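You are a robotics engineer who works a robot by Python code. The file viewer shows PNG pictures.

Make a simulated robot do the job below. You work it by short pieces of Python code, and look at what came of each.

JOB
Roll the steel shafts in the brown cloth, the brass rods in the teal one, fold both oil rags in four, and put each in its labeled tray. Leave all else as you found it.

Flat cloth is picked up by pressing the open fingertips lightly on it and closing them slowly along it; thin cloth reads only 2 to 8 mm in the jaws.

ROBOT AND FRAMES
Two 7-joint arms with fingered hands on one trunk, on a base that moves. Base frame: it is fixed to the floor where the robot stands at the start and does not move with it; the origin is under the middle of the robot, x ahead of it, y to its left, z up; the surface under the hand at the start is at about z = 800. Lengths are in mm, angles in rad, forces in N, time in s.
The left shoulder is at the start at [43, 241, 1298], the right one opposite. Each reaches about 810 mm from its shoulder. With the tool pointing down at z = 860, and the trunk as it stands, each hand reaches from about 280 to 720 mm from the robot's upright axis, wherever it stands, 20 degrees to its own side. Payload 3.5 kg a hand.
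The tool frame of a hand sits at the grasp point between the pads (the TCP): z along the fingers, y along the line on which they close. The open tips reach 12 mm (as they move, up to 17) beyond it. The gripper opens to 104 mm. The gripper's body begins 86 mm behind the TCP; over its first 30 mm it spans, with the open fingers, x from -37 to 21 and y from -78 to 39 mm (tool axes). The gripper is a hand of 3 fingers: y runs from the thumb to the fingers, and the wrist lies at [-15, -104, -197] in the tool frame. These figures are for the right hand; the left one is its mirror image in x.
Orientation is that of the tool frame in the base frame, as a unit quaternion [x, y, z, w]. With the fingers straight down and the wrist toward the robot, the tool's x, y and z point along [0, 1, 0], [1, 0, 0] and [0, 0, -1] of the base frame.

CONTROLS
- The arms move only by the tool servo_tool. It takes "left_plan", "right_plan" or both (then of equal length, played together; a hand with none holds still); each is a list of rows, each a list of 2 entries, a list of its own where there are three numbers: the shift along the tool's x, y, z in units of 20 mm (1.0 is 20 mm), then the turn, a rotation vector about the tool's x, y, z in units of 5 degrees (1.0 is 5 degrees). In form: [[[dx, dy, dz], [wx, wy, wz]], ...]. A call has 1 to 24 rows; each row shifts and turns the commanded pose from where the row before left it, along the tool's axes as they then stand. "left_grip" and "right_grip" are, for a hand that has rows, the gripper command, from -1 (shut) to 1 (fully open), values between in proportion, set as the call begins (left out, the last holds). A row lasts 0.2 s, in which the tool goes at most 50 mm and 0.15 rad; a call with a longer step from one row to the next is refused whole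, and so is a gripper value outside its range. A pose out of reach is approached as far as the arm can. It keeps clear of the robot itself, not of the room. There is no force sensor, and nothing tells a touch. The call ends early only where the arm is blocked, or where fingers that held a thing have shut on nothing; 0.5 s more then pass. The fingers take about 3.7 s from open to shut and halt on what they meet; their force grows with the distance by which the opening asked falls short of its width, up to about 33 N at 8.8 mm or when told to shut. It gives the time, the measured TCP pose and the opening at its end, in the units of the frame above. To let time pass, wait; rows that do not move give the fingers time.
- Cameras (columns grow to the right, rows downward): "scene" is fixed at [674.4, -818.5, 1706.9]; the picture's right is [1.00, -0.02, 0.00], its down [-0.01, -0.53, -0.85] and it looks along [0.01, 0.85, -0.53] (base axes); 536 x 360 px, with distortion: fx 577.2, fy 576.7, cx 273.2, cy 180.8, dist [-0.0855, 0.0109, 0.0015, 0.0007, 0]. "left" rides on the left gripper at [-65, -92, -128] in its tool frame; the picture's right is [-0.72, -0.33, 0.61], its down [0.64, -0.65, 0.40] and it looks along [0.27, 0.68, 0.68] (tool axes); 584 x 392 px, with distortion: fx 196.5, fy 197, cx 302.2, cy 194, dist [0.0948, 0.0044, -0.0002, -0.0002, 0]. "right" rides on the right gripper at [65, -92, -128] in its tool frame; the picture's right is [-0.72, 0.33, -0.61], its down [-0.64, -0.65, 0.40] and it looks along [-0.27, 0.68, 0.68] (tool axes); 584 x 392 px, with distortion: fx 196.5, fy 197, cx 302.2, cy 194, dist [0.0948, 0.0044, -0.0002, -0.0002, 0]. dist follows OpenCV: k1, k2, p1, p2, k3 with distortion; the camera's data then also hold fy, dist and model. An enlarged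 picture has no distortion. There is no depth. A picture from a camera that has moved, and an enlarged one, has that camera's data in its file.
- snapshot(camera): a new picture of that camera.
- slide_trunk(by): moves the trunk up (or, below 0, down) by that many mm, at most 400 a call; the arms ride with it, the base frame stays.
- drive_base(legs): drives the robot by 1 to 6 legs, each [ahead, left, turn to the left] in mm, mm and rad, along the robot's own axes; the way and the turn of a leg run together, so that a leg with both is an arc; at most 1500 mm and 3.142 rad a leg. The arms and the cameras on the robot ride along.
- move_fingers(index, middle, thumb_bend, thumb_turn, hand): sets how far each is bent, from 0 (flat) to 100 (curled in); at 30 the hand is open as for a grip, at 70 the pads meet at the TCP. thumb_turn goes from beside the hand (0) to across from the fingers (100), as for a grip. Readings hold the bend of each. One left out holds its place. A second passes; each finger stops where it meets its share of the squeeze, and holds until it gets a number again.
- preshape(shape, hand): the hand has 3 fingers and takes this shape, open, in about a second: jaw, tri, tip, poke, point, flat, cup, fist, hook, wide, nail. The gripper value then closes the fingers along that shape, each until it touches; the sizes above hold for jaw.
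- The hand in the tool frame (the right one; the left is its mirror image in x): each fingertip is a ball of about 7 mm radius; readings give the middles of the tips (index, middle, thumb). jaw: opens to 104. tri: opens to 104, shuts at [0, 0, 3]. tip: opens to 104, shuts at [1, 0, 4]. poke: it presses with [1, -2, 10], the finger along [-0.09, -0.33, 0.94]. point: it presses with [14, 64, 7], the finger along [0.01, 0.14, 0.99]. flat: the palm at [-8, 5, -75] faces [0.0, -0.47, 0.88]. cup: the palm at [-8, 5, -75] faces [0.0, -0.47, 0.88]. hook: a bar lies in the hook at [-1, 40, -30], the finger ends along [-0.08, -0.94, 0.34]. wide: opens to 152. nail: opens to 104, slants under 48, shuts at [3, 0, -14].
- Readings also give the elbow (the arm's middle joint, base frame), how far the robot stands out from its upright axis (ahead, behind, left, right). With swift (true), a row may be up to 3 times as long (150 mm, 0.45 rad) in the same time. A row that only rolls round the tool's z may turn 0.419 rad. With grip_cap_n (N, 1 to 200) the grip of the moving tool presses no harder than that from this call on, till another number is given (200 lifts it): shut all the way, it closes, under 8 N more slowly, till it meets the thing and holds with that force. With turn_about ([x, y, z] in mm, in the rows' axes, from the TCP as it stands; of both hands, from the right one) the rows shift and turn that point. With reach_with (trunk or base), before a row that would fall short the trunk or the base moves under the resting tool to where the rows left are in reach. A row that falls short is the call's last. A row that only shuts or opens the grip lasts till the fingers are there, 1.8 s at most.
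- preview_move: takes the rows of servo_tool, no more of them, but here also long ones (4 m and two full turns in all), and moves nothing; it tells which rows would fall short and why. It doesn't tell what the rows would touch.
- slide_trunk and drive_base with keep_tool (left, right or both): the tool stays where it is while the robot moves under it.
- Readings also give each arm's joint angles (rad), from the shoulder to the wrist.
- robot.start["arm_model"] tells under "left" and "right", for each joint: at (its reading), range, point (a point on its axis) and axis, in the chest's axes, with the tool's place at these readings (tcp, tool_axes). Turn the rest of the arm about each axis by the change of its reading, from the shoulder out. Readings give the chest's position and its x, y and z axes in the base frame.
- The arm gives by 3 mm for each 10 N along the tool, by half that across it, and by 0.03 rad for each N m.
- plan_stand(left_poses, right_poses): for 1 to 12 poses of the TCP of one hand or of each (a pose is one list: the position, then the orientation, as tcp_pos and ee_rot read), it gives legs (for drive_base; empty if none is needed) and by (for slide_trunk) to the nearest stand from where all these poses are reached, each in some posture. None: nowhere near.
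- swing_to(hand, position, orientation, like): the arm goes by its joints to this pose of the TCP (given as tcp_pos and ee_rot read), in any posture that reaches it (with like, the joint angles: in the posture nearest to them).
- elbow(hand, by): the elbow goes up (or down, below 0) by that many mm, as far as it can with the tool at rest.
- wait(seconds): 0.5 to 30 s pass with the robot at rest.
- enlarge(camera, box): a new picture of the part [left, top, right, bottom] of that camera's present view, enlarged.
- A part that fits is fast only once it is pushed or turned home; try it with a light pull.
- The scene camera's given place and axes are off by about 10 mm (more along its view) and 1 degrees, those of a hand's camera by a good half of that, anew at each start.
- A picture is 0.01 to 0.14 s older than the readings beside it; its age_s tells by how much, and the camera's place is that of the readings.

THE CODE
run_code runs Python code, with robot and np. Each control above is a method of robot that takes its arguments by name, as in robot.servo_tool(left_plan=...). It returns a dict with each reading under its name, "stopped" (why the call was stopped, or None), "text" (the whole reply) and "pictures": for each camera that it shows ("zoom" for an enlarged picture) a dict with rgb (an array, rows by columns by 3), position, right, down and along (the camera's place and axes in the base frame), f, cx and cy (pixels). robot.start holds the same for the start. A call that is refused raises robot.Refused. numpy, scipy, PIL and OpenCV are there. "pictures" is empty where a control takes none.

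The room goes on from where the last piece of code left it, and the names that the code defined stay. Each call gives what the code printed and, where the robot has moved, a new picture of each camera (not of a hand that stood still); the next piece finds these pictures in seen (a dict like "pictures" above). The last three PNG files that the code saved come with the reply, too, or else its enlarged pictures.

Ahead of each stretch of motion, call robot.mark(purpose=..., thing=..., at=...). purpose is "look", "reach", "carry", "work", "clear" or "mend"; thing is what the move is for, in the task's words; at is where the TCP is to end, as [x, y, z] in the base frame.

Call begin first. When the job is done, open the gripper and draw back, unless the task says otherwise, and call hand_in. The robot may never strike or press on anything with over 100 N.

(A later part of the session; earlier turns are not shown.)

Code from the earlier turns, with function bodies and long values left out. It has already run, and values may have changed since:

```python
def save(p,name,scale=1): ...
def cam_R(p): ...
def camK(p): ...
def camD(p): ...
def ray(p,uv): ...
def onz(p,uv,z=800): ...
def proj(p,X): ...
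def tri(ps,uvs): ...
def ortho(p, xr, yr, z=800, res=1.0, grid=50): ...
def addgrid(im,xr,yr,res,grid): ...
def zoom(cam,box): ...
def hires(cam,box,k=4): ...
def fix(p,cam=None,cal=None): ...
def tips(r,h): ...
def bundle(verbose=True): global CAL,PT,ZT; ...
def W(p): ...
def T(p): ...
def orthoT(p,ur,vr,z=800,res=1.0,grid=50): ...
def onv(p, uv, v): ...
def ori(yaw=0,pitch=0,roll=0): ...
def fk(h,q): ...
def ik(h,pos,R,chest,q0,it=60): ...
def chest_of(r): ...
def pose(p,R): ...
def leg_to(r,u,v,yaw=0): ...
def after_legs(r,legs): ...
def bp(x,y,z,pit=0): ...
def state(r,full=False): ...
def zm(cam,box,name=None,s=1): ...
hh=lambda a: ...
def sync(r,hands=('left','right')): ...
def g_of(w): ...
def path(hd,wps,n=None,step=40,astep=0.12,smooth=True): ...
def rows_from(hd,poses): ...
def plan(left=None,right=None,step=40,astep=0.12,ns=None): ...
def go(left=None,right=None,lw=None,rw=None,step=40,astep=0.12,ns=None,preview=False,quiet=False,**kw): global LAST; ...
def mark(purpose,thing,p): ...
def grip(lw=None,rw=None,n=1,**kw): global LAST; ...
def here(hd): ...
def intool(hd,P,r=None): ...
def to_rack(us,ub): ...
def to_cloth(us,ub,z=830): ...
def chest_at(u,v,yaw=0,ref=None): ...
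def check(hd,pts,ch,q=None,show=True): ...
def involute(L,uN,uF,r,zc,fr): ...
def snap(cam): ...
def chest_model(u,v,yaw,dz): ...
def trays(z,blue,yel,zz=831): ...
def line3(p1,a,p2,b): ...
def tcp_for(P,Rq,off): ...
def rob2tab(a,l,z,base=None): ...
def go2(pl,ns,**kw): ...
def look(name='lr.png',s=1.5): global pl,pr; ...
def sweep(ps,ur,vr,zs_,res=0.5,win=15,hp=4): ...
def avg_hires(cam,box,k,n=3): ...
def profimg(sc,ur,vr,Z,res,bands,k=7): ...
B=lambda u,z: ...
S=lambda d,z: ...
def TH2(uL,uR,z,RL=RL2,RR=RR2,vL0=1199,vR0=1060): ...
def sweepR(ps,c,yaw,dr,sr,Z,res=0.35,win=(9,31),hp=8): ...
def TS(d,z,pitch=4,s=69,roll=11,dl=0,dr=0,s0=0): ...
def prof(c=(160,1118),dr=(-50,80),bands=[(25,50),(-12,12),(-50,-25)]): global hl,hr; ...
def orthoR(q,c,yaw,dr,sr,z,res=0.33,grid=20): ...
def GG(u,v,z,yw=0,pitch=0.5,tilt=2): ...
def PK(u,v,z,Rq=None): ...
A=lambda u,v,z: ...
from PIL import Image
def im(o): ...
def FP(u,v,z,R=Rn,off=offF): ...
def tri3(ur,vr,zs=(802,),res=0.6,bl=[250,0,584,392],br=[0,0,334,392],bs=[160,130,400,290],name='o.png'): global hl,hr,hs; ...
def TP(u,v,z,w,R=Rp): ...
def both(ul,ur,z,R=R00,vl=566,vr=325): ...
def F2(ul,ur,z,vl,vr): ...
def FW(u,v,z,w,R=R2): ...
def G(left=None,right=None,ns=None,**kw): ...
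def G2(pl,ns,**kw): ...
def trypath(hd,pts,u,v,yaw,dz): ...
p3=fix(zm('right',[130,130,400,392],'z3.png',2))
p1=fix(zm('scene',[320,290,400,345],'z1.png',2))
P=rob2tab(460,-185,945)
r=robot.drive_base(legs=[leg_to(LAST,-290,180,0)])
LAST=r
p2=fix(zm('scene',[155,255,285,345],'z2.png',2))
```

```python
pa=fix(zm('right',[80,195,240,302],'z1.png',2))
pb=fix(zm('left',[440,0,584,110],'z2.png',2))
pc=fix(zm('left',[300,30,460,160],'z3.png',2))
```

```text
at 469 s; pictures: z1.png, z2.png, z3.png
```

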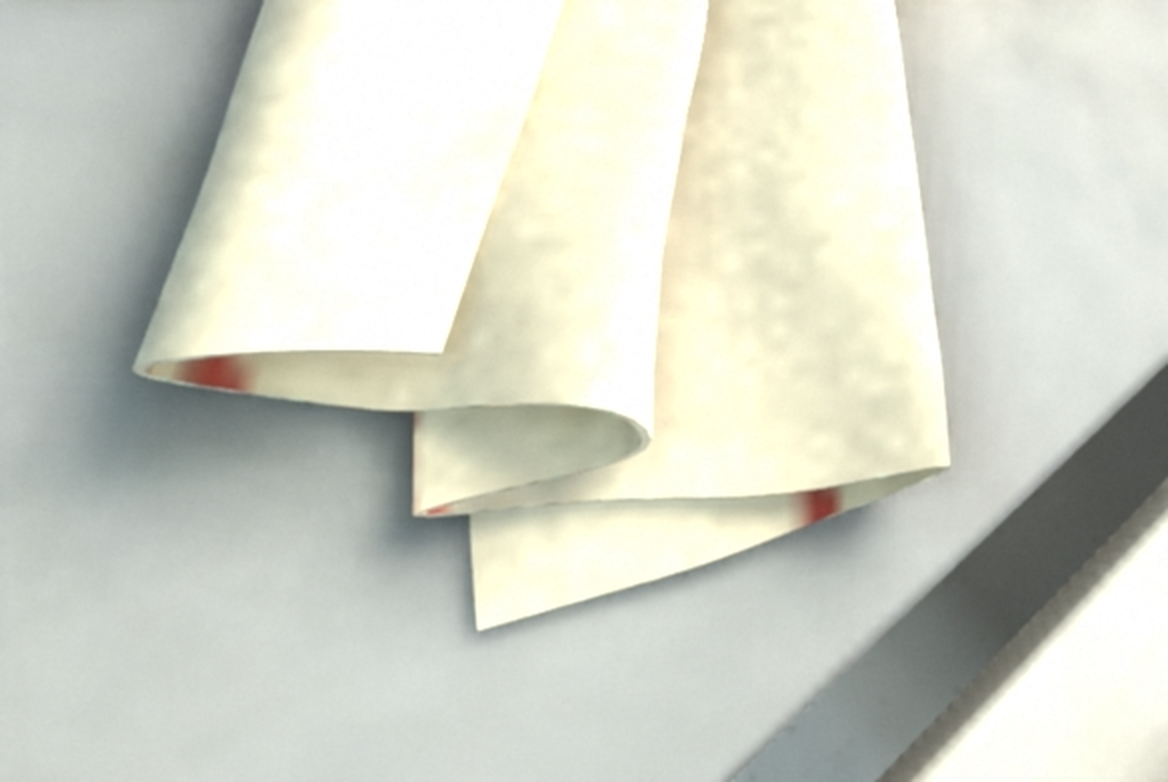

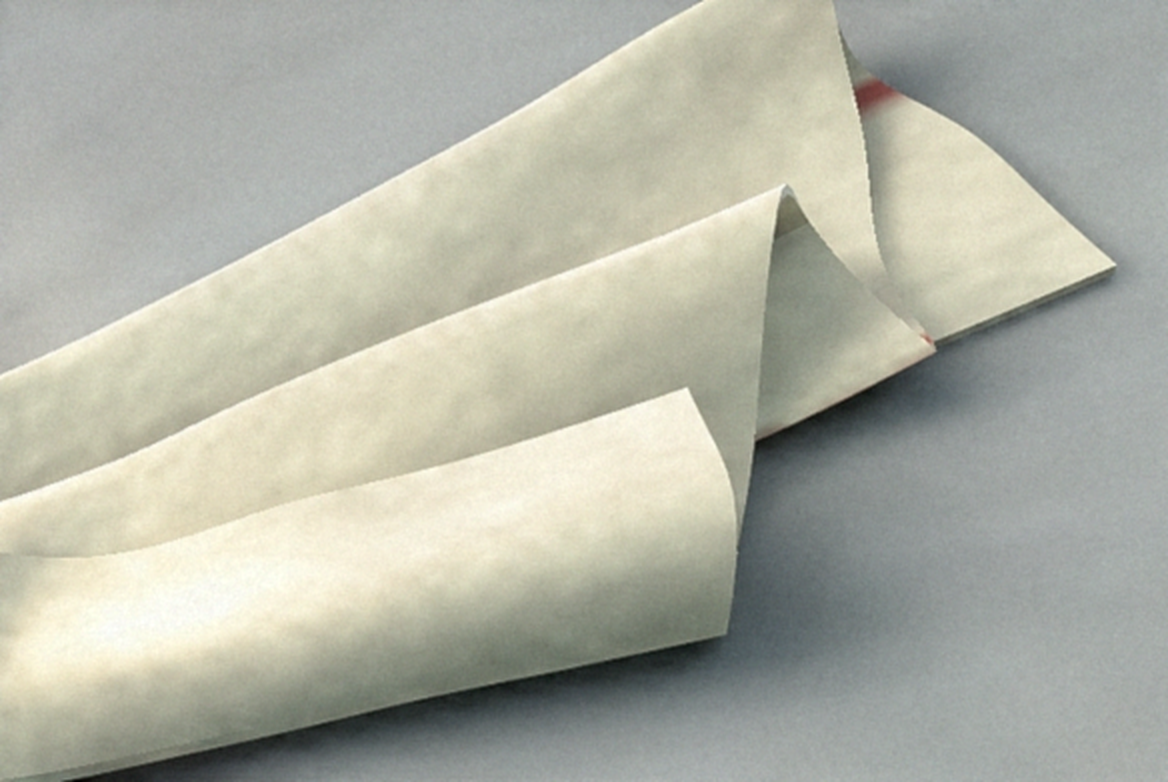

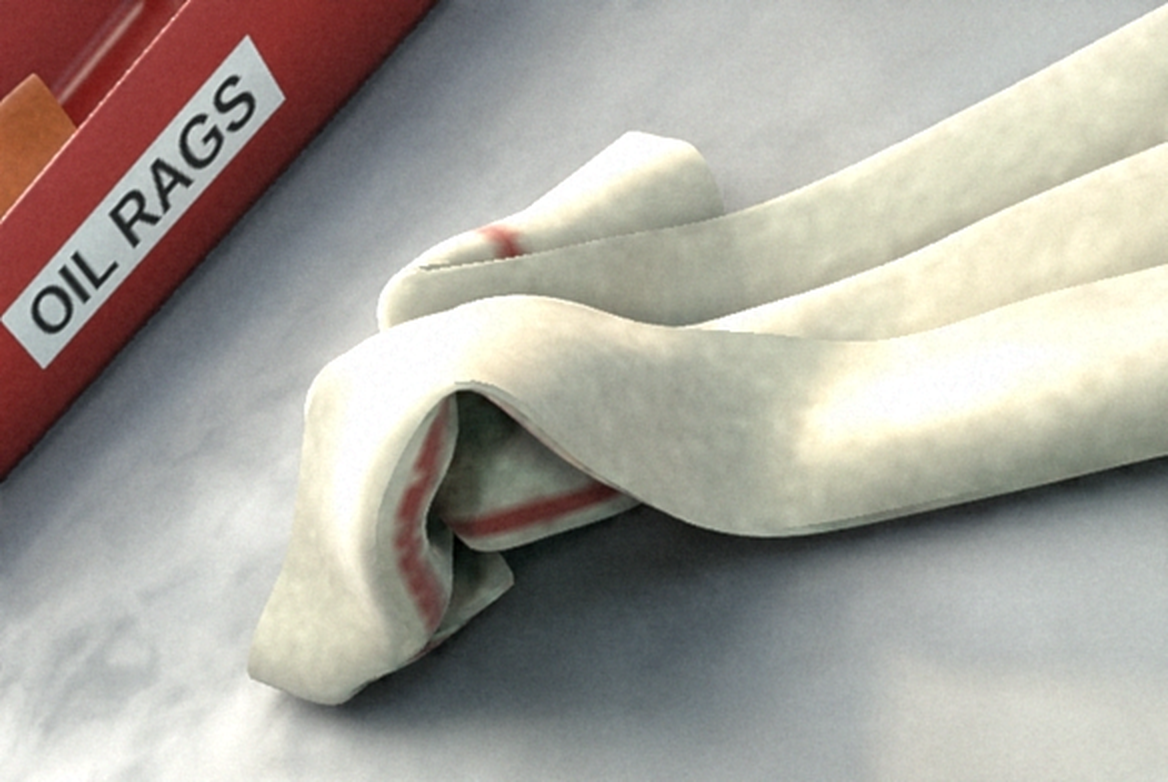

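```python
names=['B','f1','f2','f3','f4','A']
a_=[(442,352),(135,371),(652,440),(414,516),(949,465),(478,630)]
b_=[(688,387),(727,634),(785,185),(936,349),None,(1116,265)]
s_=[(238,460),(190,396),(232,557),(167,513),(275,680),(128,571)]
K={}
for n,a,b,s in zip(names,a_,b_,s_):
    if b: 
        X=tri([pa,pb],[a,b]); Y=tri([pa,pb,p2],[a,b,s]); print(n,np.round(T(X[0]),1),np.round(X[1],1),np.round(T(Y[0]),1),np.round(Y[1],1)); K[n]=T(X[0])
    else:
        X=tri([pa,p2],[a,s]); print(n,np.round(T(X[0]),1),np.round(X[1],1)); K[n]=T(X[0])
print([round(np.linalg.norm(K[a]-K[b])) for a,b in zip(names,names[1:])])
hr=fix(hires('right',[60,70,280,310],4)); hl=fix(hires('left',[300,0,584,170],4))
rows=[np.hstack([im(orthoT(q,(50,280),(0,230),z=z,res=0.45,grid=25)) for q in (hl,hr,p2)]) for z in (801,820)]
Image.fromarray(np.vstack(rows).astype('uint8')).save('o.png')
```

```text
B [111.1  73.9 811. ] [0.1 0.1] [110.5  74.3 812.1] [0.7 0.5 0.5]
f1 [ 86.2  94.9 802. ] [0.1 0.1] [ 85.   96.  805.5] [2.  1.2 1.6]
f2 [124.   46.4 811.4] [1.2 1.2] [123.7  45.7 810.8] [0.6 2.  1.6]
f3 [ 97.3  57.6 803.9] [0.2 0.2] [ 97.   57.9 804.6] [0.4 0.4 0.4]
f4 [151.6  12.  810.1] [1.5 1.5]
A [ 94.5  39.5 798.6] [0.1 0.1] [ 94.   40.  799.8] [0.6 0.5 0.5]
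[34, 62, 30, 71, 64]
at 469 s; pictures: o.png
```

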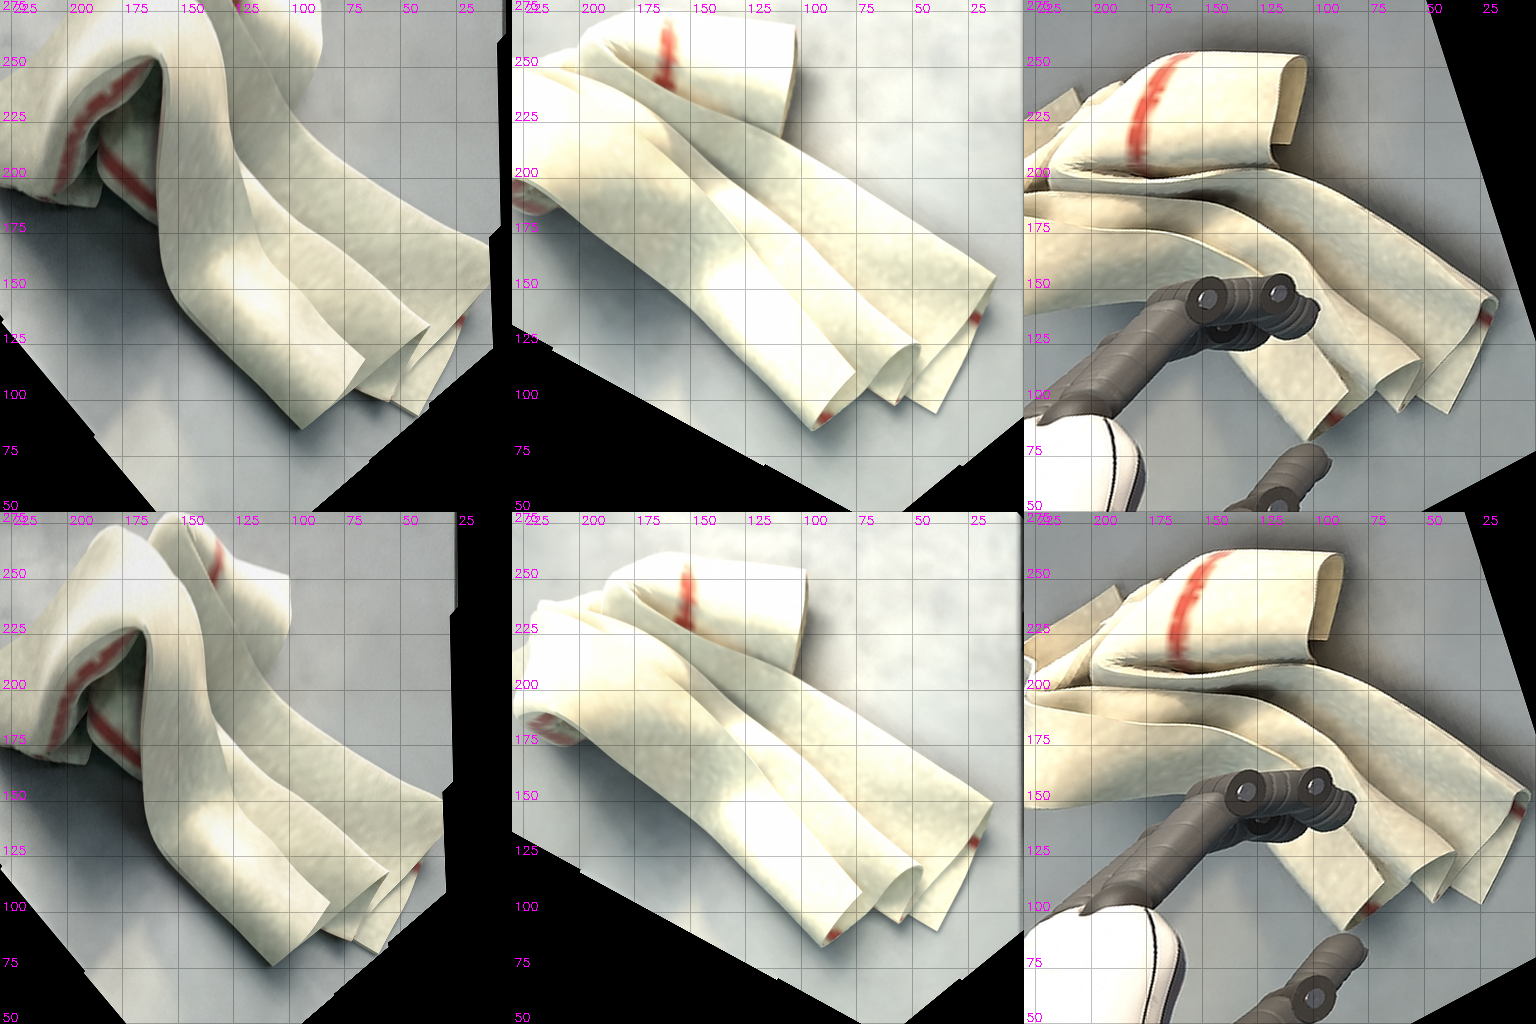

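```python
RB=ori(86,-3,0); RB0=ori(86,0,0)
PB=tcp_for(A(121,119,810.5),RB,np.array([0,25.5,3.8])); print(PB)
mark('reach','cream oil rag',PB)
r=G(right=[(A(125,80,880),ori(75,-2,0)),(PB+A(0,0,22),RB)],ns=[8,3],rw=35)
pa=fix(zm('right',[200,130,380,310],'z1.png',2))
p2=fix(zm('scene',[155,255,285,345],'z2.png',2))
pb=fix(zm('left',[440,0,584,110],'z3.png',2))
```

```text
[119.2  93.8 815.6]
t 472.0 stopped None base [-286.4  172.6] -0.4
left [ 61.2 297.7 880.4] ypr [-0.9 -0.   0. ] w 48.0 bend [51.0, 51.0, 52.0, 100.0] tips [[93.1, 291.4, 876.4], [92.7, 307.5, 877.0], [27.7, 298.8, 877.4]] elbow [-123.8  544.9  941. ]
right [119.5  93.3 837.3] ypr [86.  -2.9 -0. ] w 32.7 bend [56.0, 56.0, 57.0, 100.0] tips [[115.7, 118.9, 832.2], [132.7, 117.5, 832.1], [117.8, 68.8, 834.9]] elbow [ -45.  -219.8 1006. ]
  err {'right': [0.2, -0.5, -0.3]}
at 472 s; pictures: scene, right, z1.png, z2.png, z3.png
```

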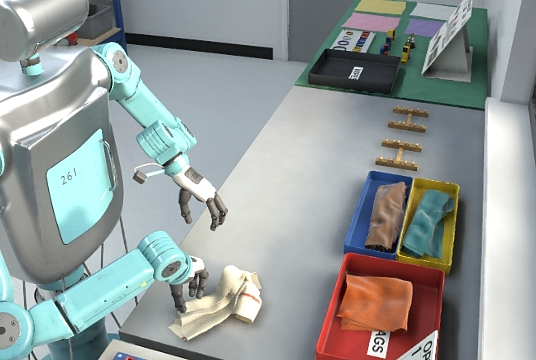

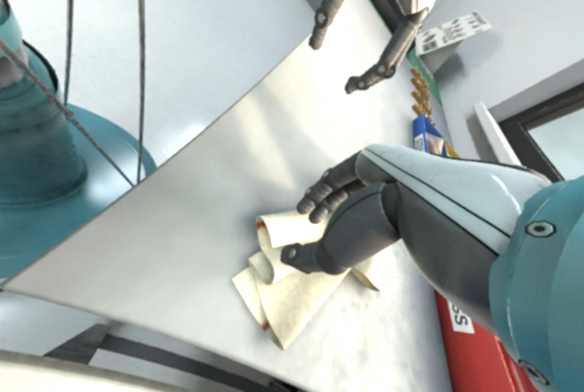

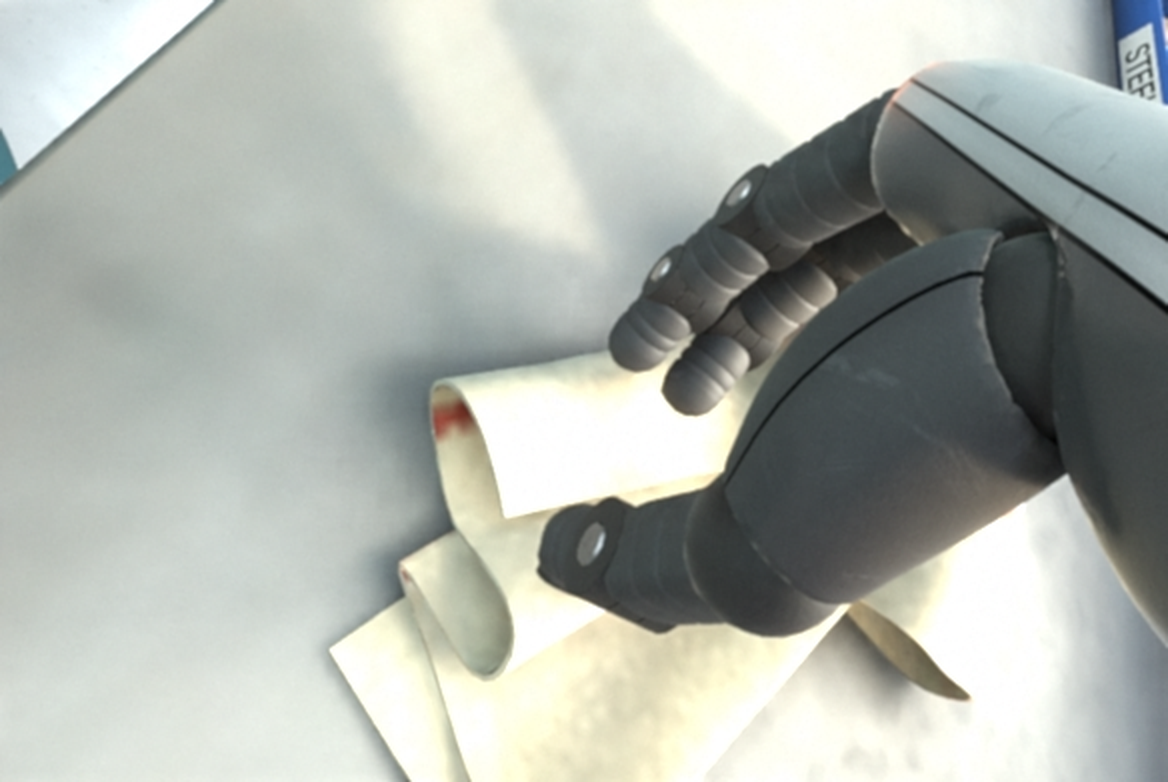

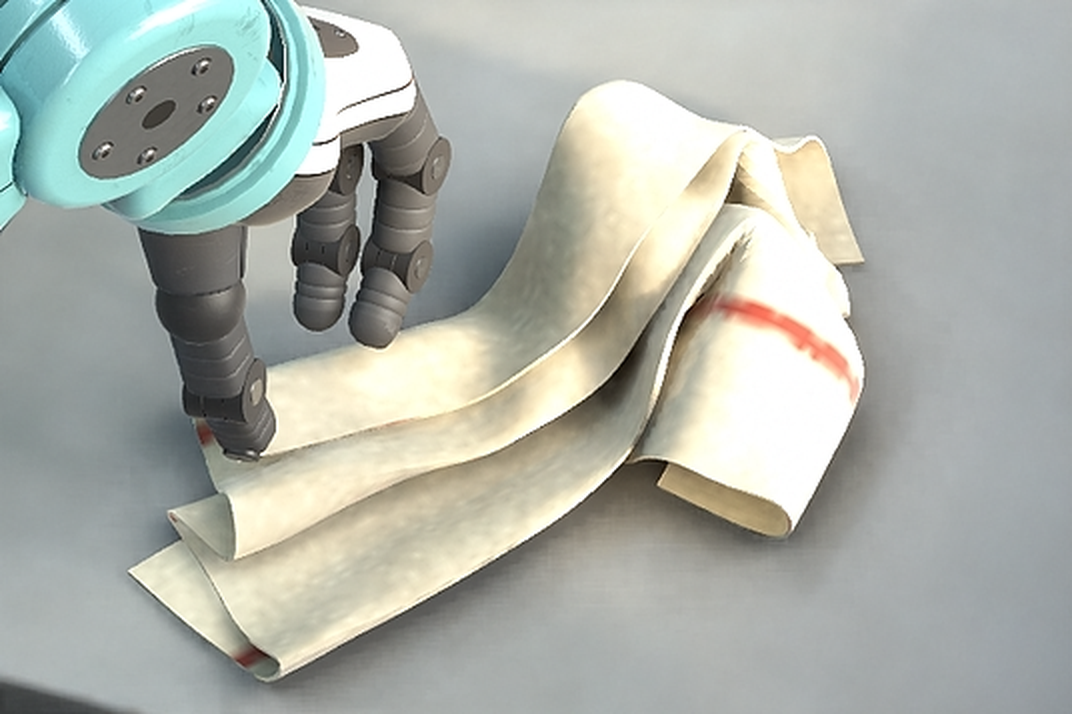

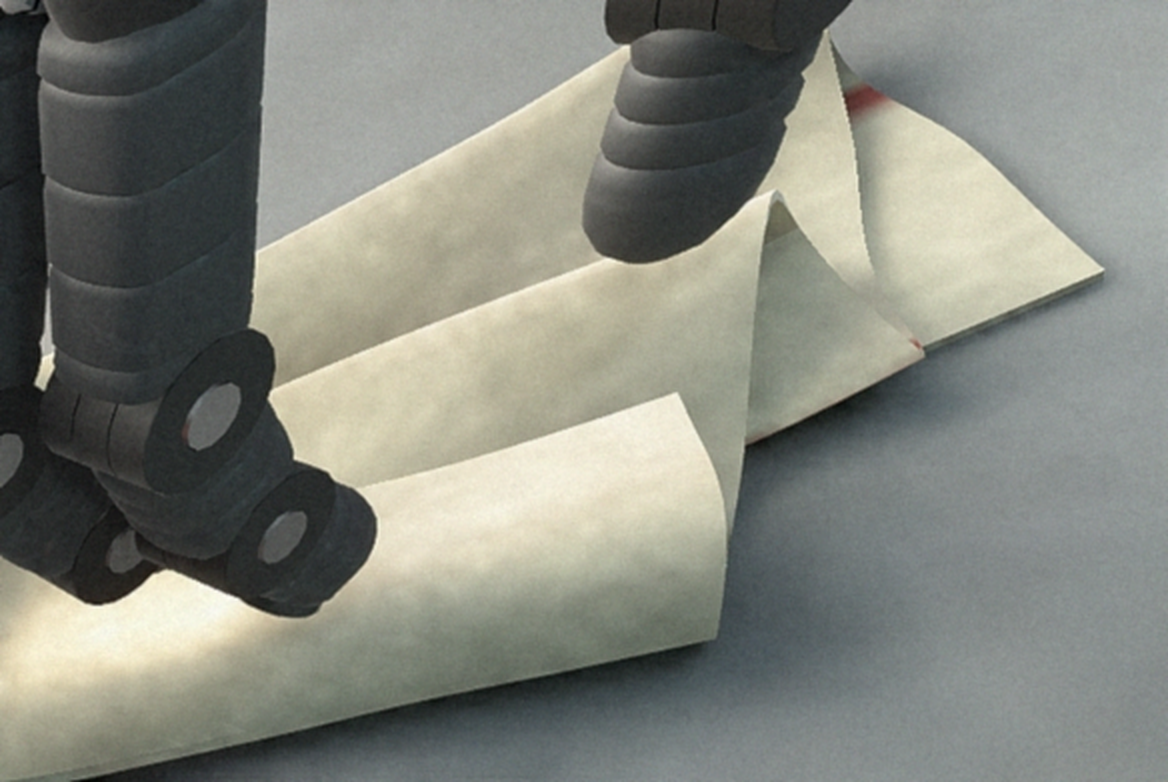

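```python
r=G(right=[(PB+A(0,0,5),RB),(PB,RB)],ns=[2,2])
pa=fix(zm('right',[220,160,360,300],'z1.png',2))
PE=tcp_for(A(120.5,114,811),RB0,np.array([0,7,3.8]))
r=G(right=[(PE,RB0),(PE,RB0)],ns=[7,3],rw=0,grip_cap_n=15)
print(r['right_fingertips'])
pa=fix(zm('right',[220,160,360,300],'z2.png',2))
pb=fix(zm('left',[440,0,584,110],'z3.png',2))
```

```text
t 473.1 stopped None base [-286.4  172.6] -0.4
left [ 61.2 297.8 880.4] ypr [-0.9 -0.   0. ] w 48.0 bend [51.0, 51.0, 52.0, 100.0] tips [[93.1, 291.5, 876.4], [92.7, 307.6, 877.0], [27.7, 298.9, 877.4]] elbow [-123.8  544.9  941. ]
right [119.2  93.1 816.3] ypr [85.9 -2.8 -0.1] w 32.7 bend [56.0, 56.0, 57.0, 100.0] tips [[115.5, 118.7, 811.3], [132.5, 117.3, 811.2], [117.5, 68.7, 813.9]] elbow [ -50.2 -217.3  999. ]
  err {'right': [-0.0, -0.7, 0.7]}
t 475.2 stopped None base [-286.4  172.6] -0.4
left [ 61.1 297.7 880.4] ypr [-0.9 -0.   0. ] w 48.0 bend [51.0, 51.0, 52.0, 100.0] tips [[93.0, 291.4, 876.4], [92.6, 307.5, 877.0], [27.6, 298.9, 877.4]] elbow [-123.8  544.9  941. ]
right [119.8 106.2 815.4] ypr [85.9 -0.2 -0.2] w 0.0 bend [70.0, 71.0, 70.0, 100.0] tips [[111.8, 107.5, 811.2], [131.2, 108.6, 812.1], [118.8, 95.9, 810.5]] elbow [ -51.7 -212.6  995. ]
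  err {'right': [-0.2, -0.8, 0.6]}
[[8.1, 0.7, 4.2], [-11.2, 3.2, 3.3], [0.3, -10.4, 4.9]]
at 475 s; pictures: scene, right, z1.png, z2.png, z3.png
```

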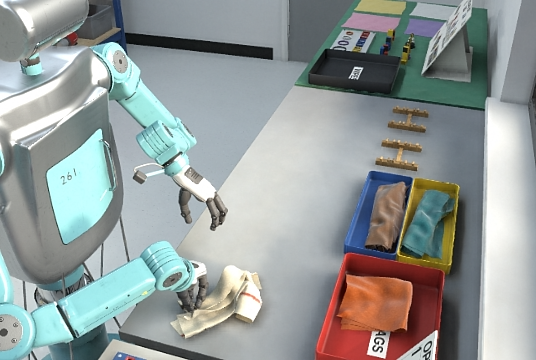

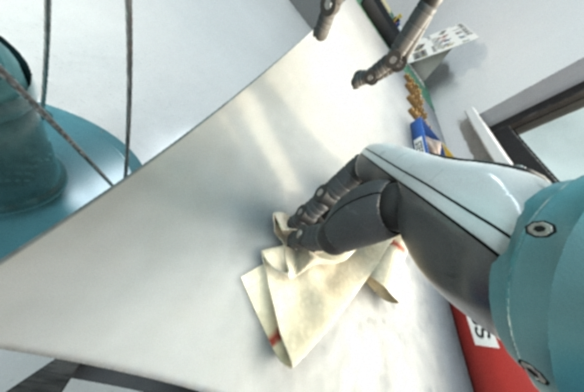

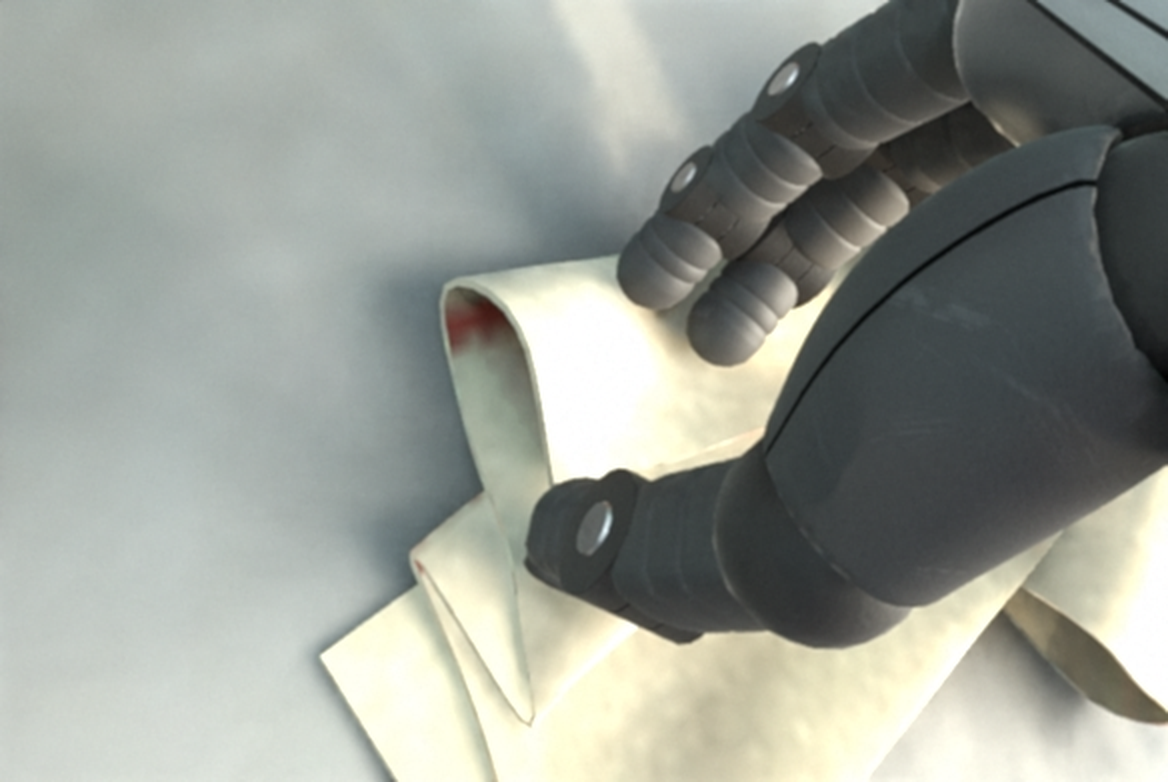

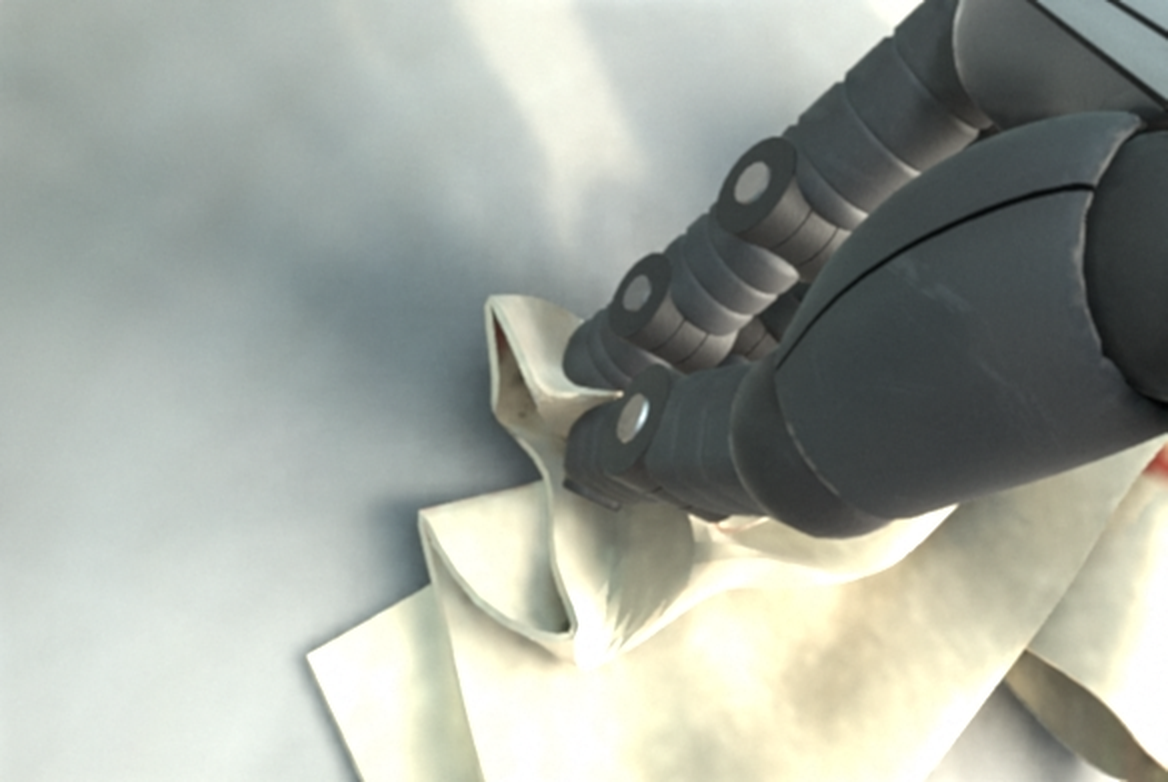

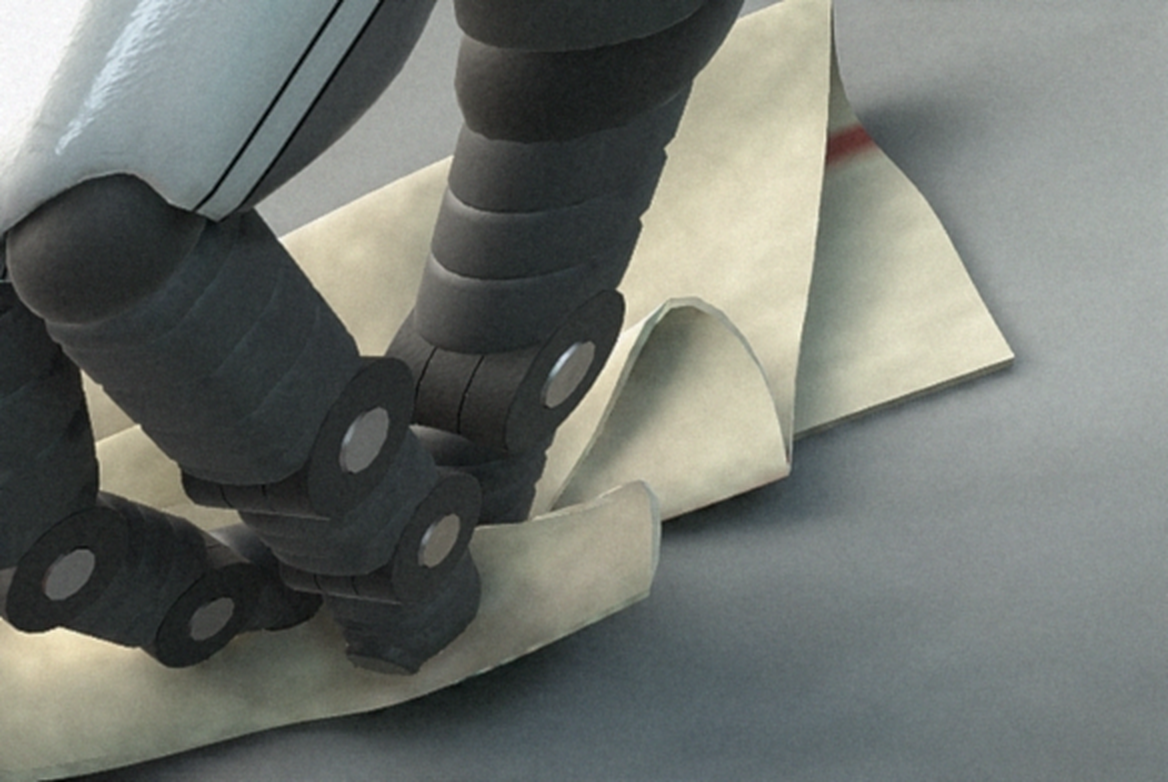

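```python
mark('work','cream oil rag',A(140,80,865))
r=G(right=[(A(123,103,828),RB0),(A(140,80,865),RB0)],ns=[2,3],grip_cap_n=22)
print(r['right_fingertips'])
pa=fix(zm('right',[200,160,380,340],'z1.png',2))
pb=fix(zm('left',[420,0,584,130],'z3.png',2))
p2=fix(zm('scene',[155,255,285,345],'z2.png',2))
```

```text
t 476.9 stopped None base [-286.4  172.6] -0.4
left [ 61.2 297.8 880.3] ypr [-0.9 -0.   0. ] w 48.0 bend [51.0, 51.0, 52.0, 100.0] tips [[93.1, 291.5, 876.3], [92.7, 307.6, 876.9], [27.7, 298.9, 877.3]] elbow [-123.8  544.9  941. ]
right [140.1  78.7 865.4] ypr [85.9 -0.2 -0.2] w 0.0 bend [69.0, 71.0, 70.0, 100.0] tips [[134.9, 82.0, 860.8], [152.0, 80.8, 862.4], [141.1, 70.7, 860.9]] elbow [ -39.9 -228.6 1019. ]
  err {'right': [0.1, -1.3, 0.4]}
[[5.4, 2.9, 4.6], [-11.7, 2.9, 3.0], [-1.5, -7.9, 4.5]]
at 477 s; pictures: scene, right, z1.png, z3.png, z2.png
```

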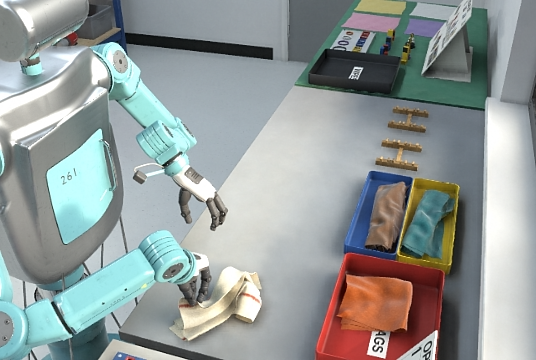

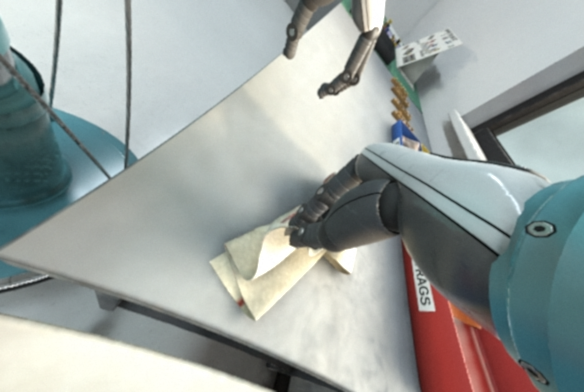

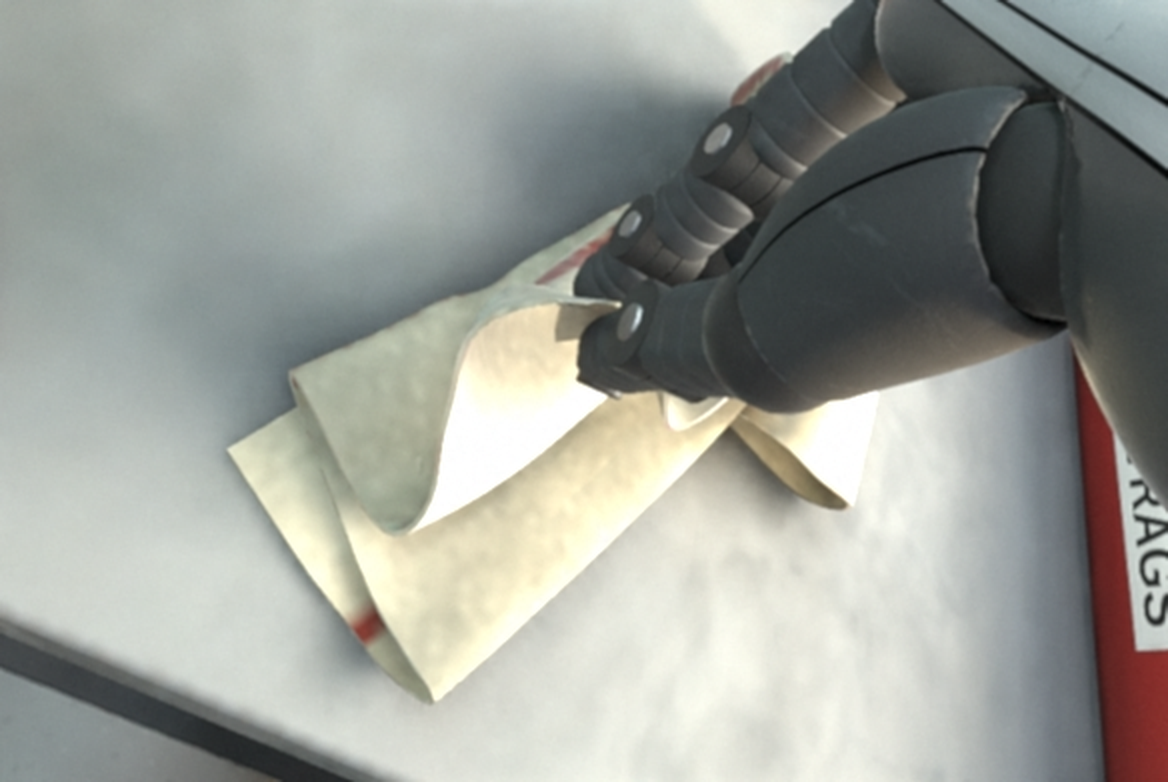

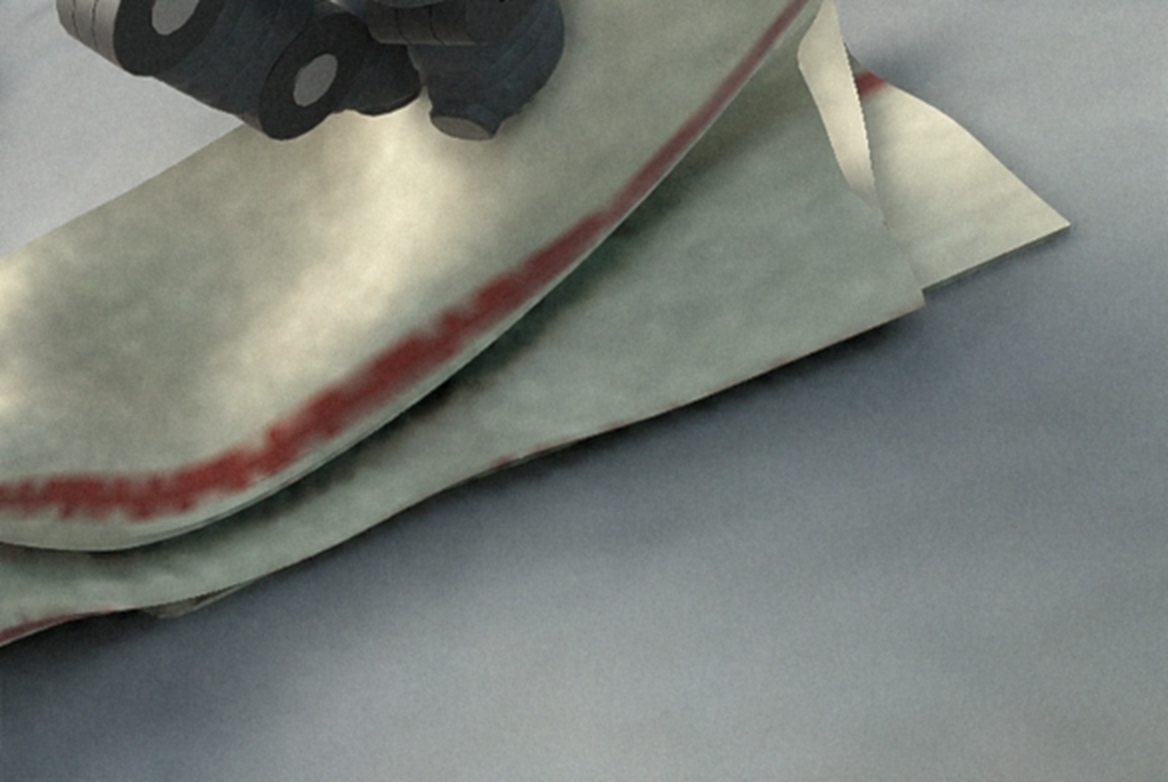

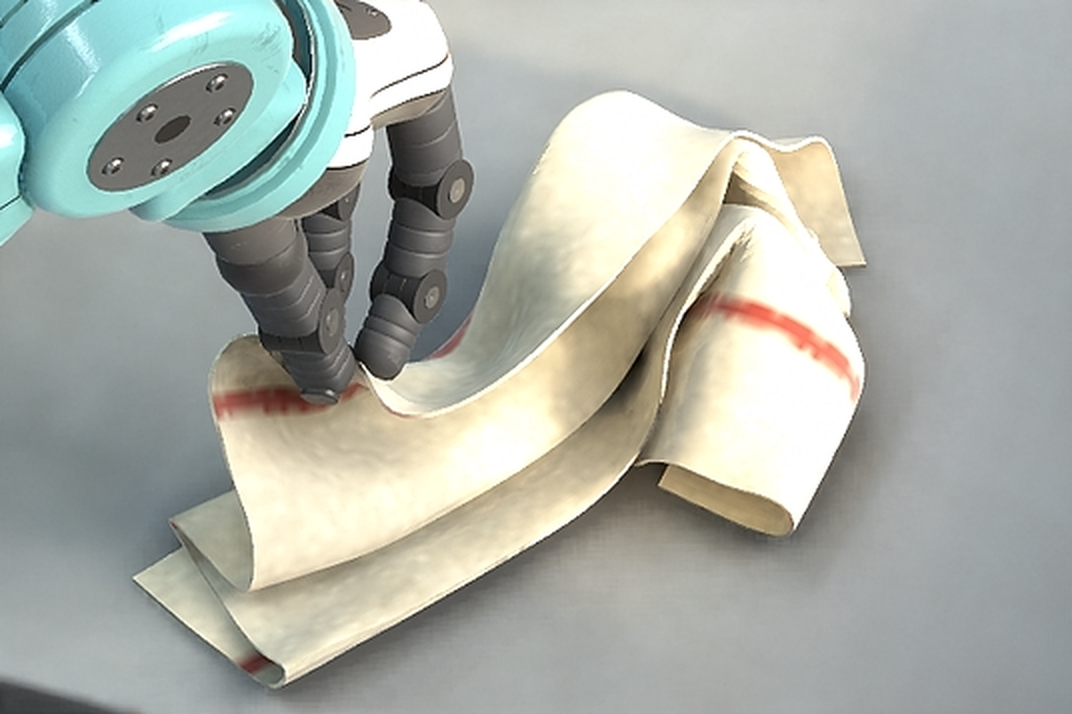

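```python
r=G2([((A(70,230,875),ori(0,0,0)),(A(160,50,910),ori(84,0,0))),((A(85,140,870),ori(0,0,0)),(A(190,5,950),ori(80,0,0)))],[3,4],lw=40)
print(r['right_fingertips'])
look()
p2=fix(zm('scene',[145,235,305,355],'z2.png',2))
```

```text
t 479.0 stopped None base [-286.5  172.7] -0.4
left [ 85.  139.1 869.7] ypr [-0.1 -0.1  0.1] w 39.6 bend [54.0, 54.0, 55.0, 100.0] tips [[112.9, 133.5, 866.0], [113.0, 150.6, 865.5], [56.7, 139.5, 867.1]] elbow [-76.7 391.9 931. ]
right [190.2   4.2 950.5] ypr [79.9  0.1 -0.2] w 0.0 bend [70.0, 71.0, 70.0, 100.0] tips [[185.4, 8.0, 945.9], [202.3, 5.0, 947.5], [190.3, -3.8, 946.0]] elbow [ -30.8 -258.2 1065. ]
  err {'left': [-0.0, -0.9, -0.3], 'right': [0.2, -0.8, 0.5]}
[[5.4, 2.9, 4.6], [-11.7, 2.9, 3.0], [-1.5, -7.9, 4.5]]
at 480 s; pictures: scene, right, left, lr.png, z2.png
```

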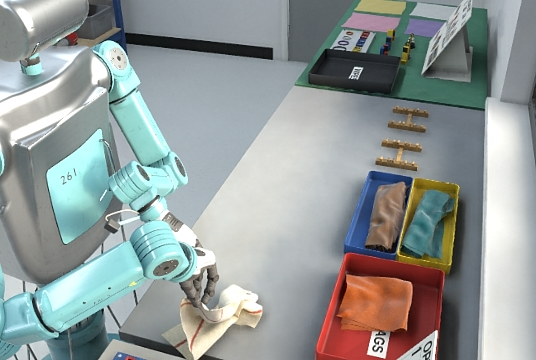

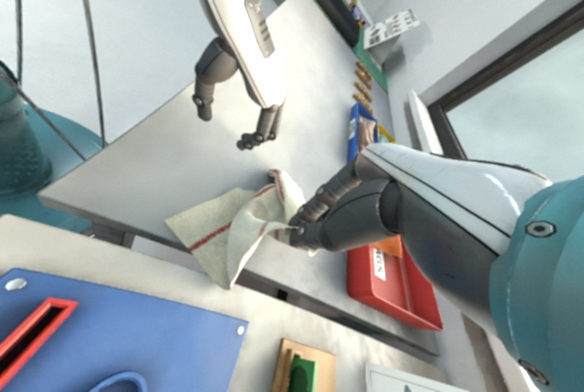

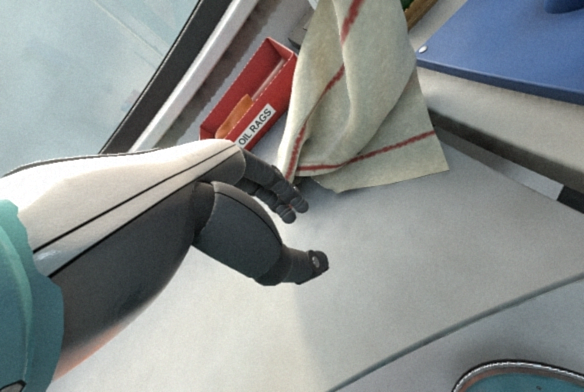

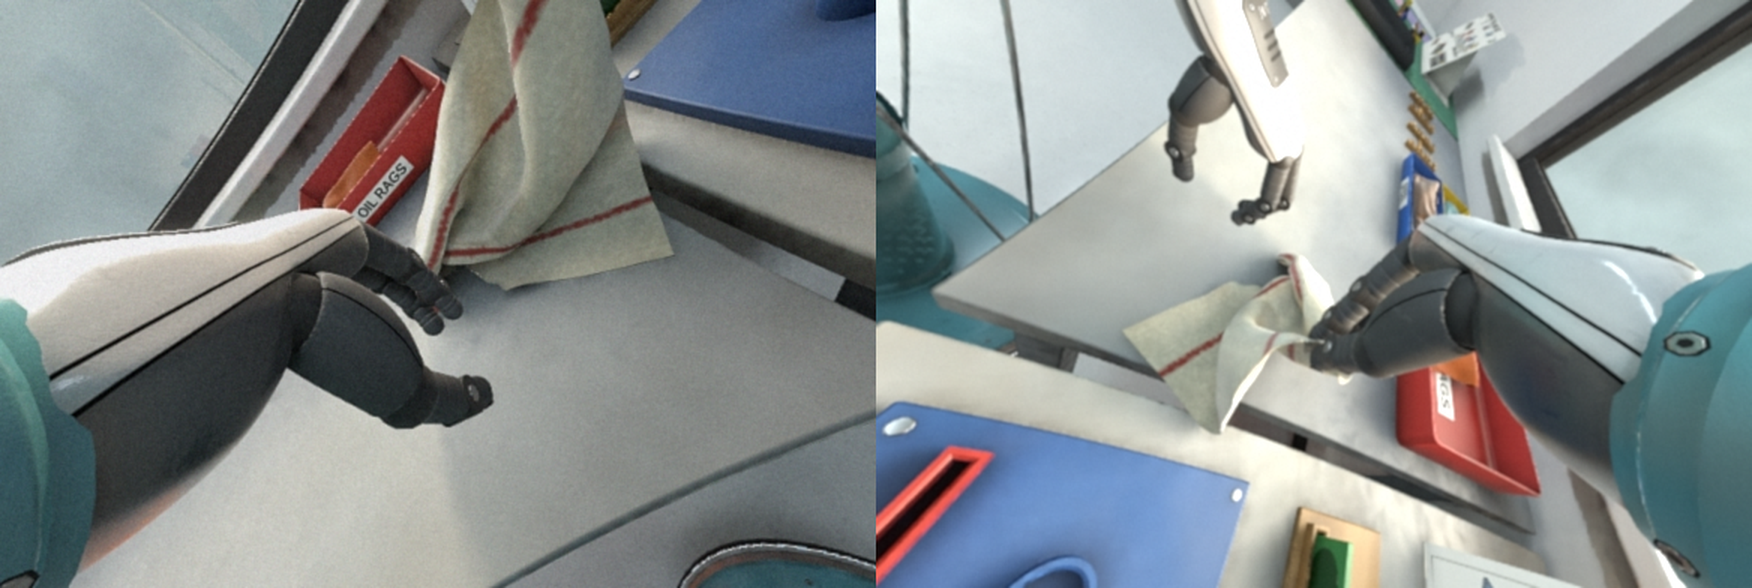

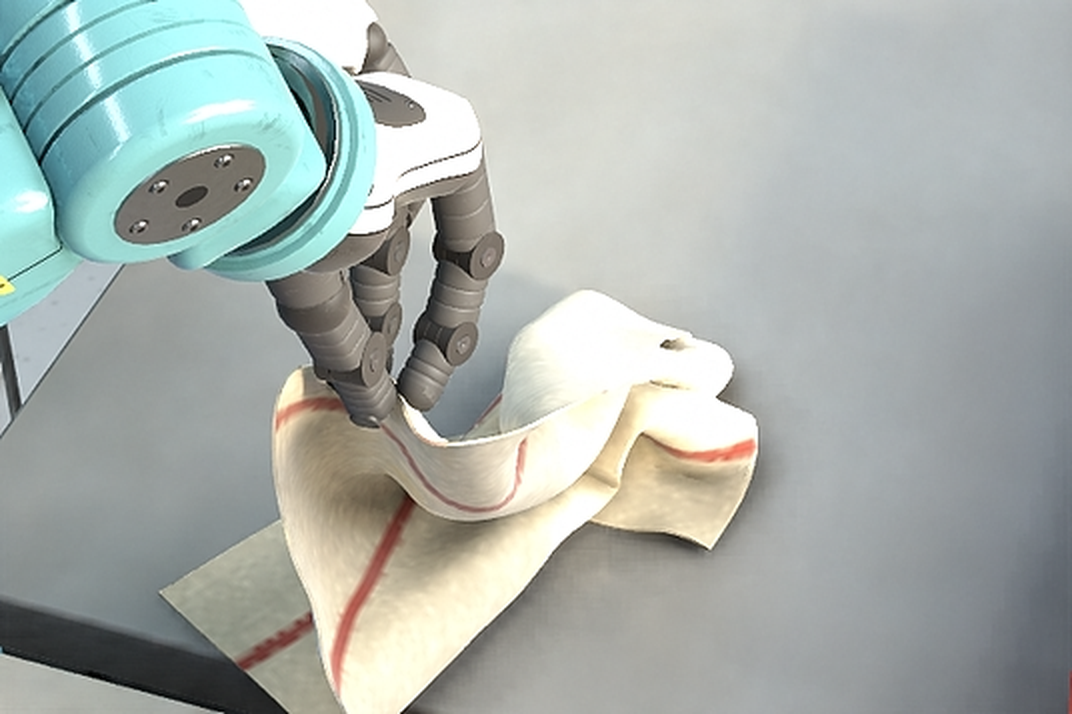

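```python
hl=fix(hires('left',[280,0,584,260],4)); hr=fix(hires('right',[40,130,320,330],4))
rows=[np.hstack([im(orthoT(q,(40,260),(-70,150),z=z,res=0.4,grid=20)) for q in (hl,hr,p2)]) for z in (801,)]
Image.fromarray(np.vstack(rows).astype('uint8')).save('o.png')
```

```text
at 480 s; pictures: o.png
```

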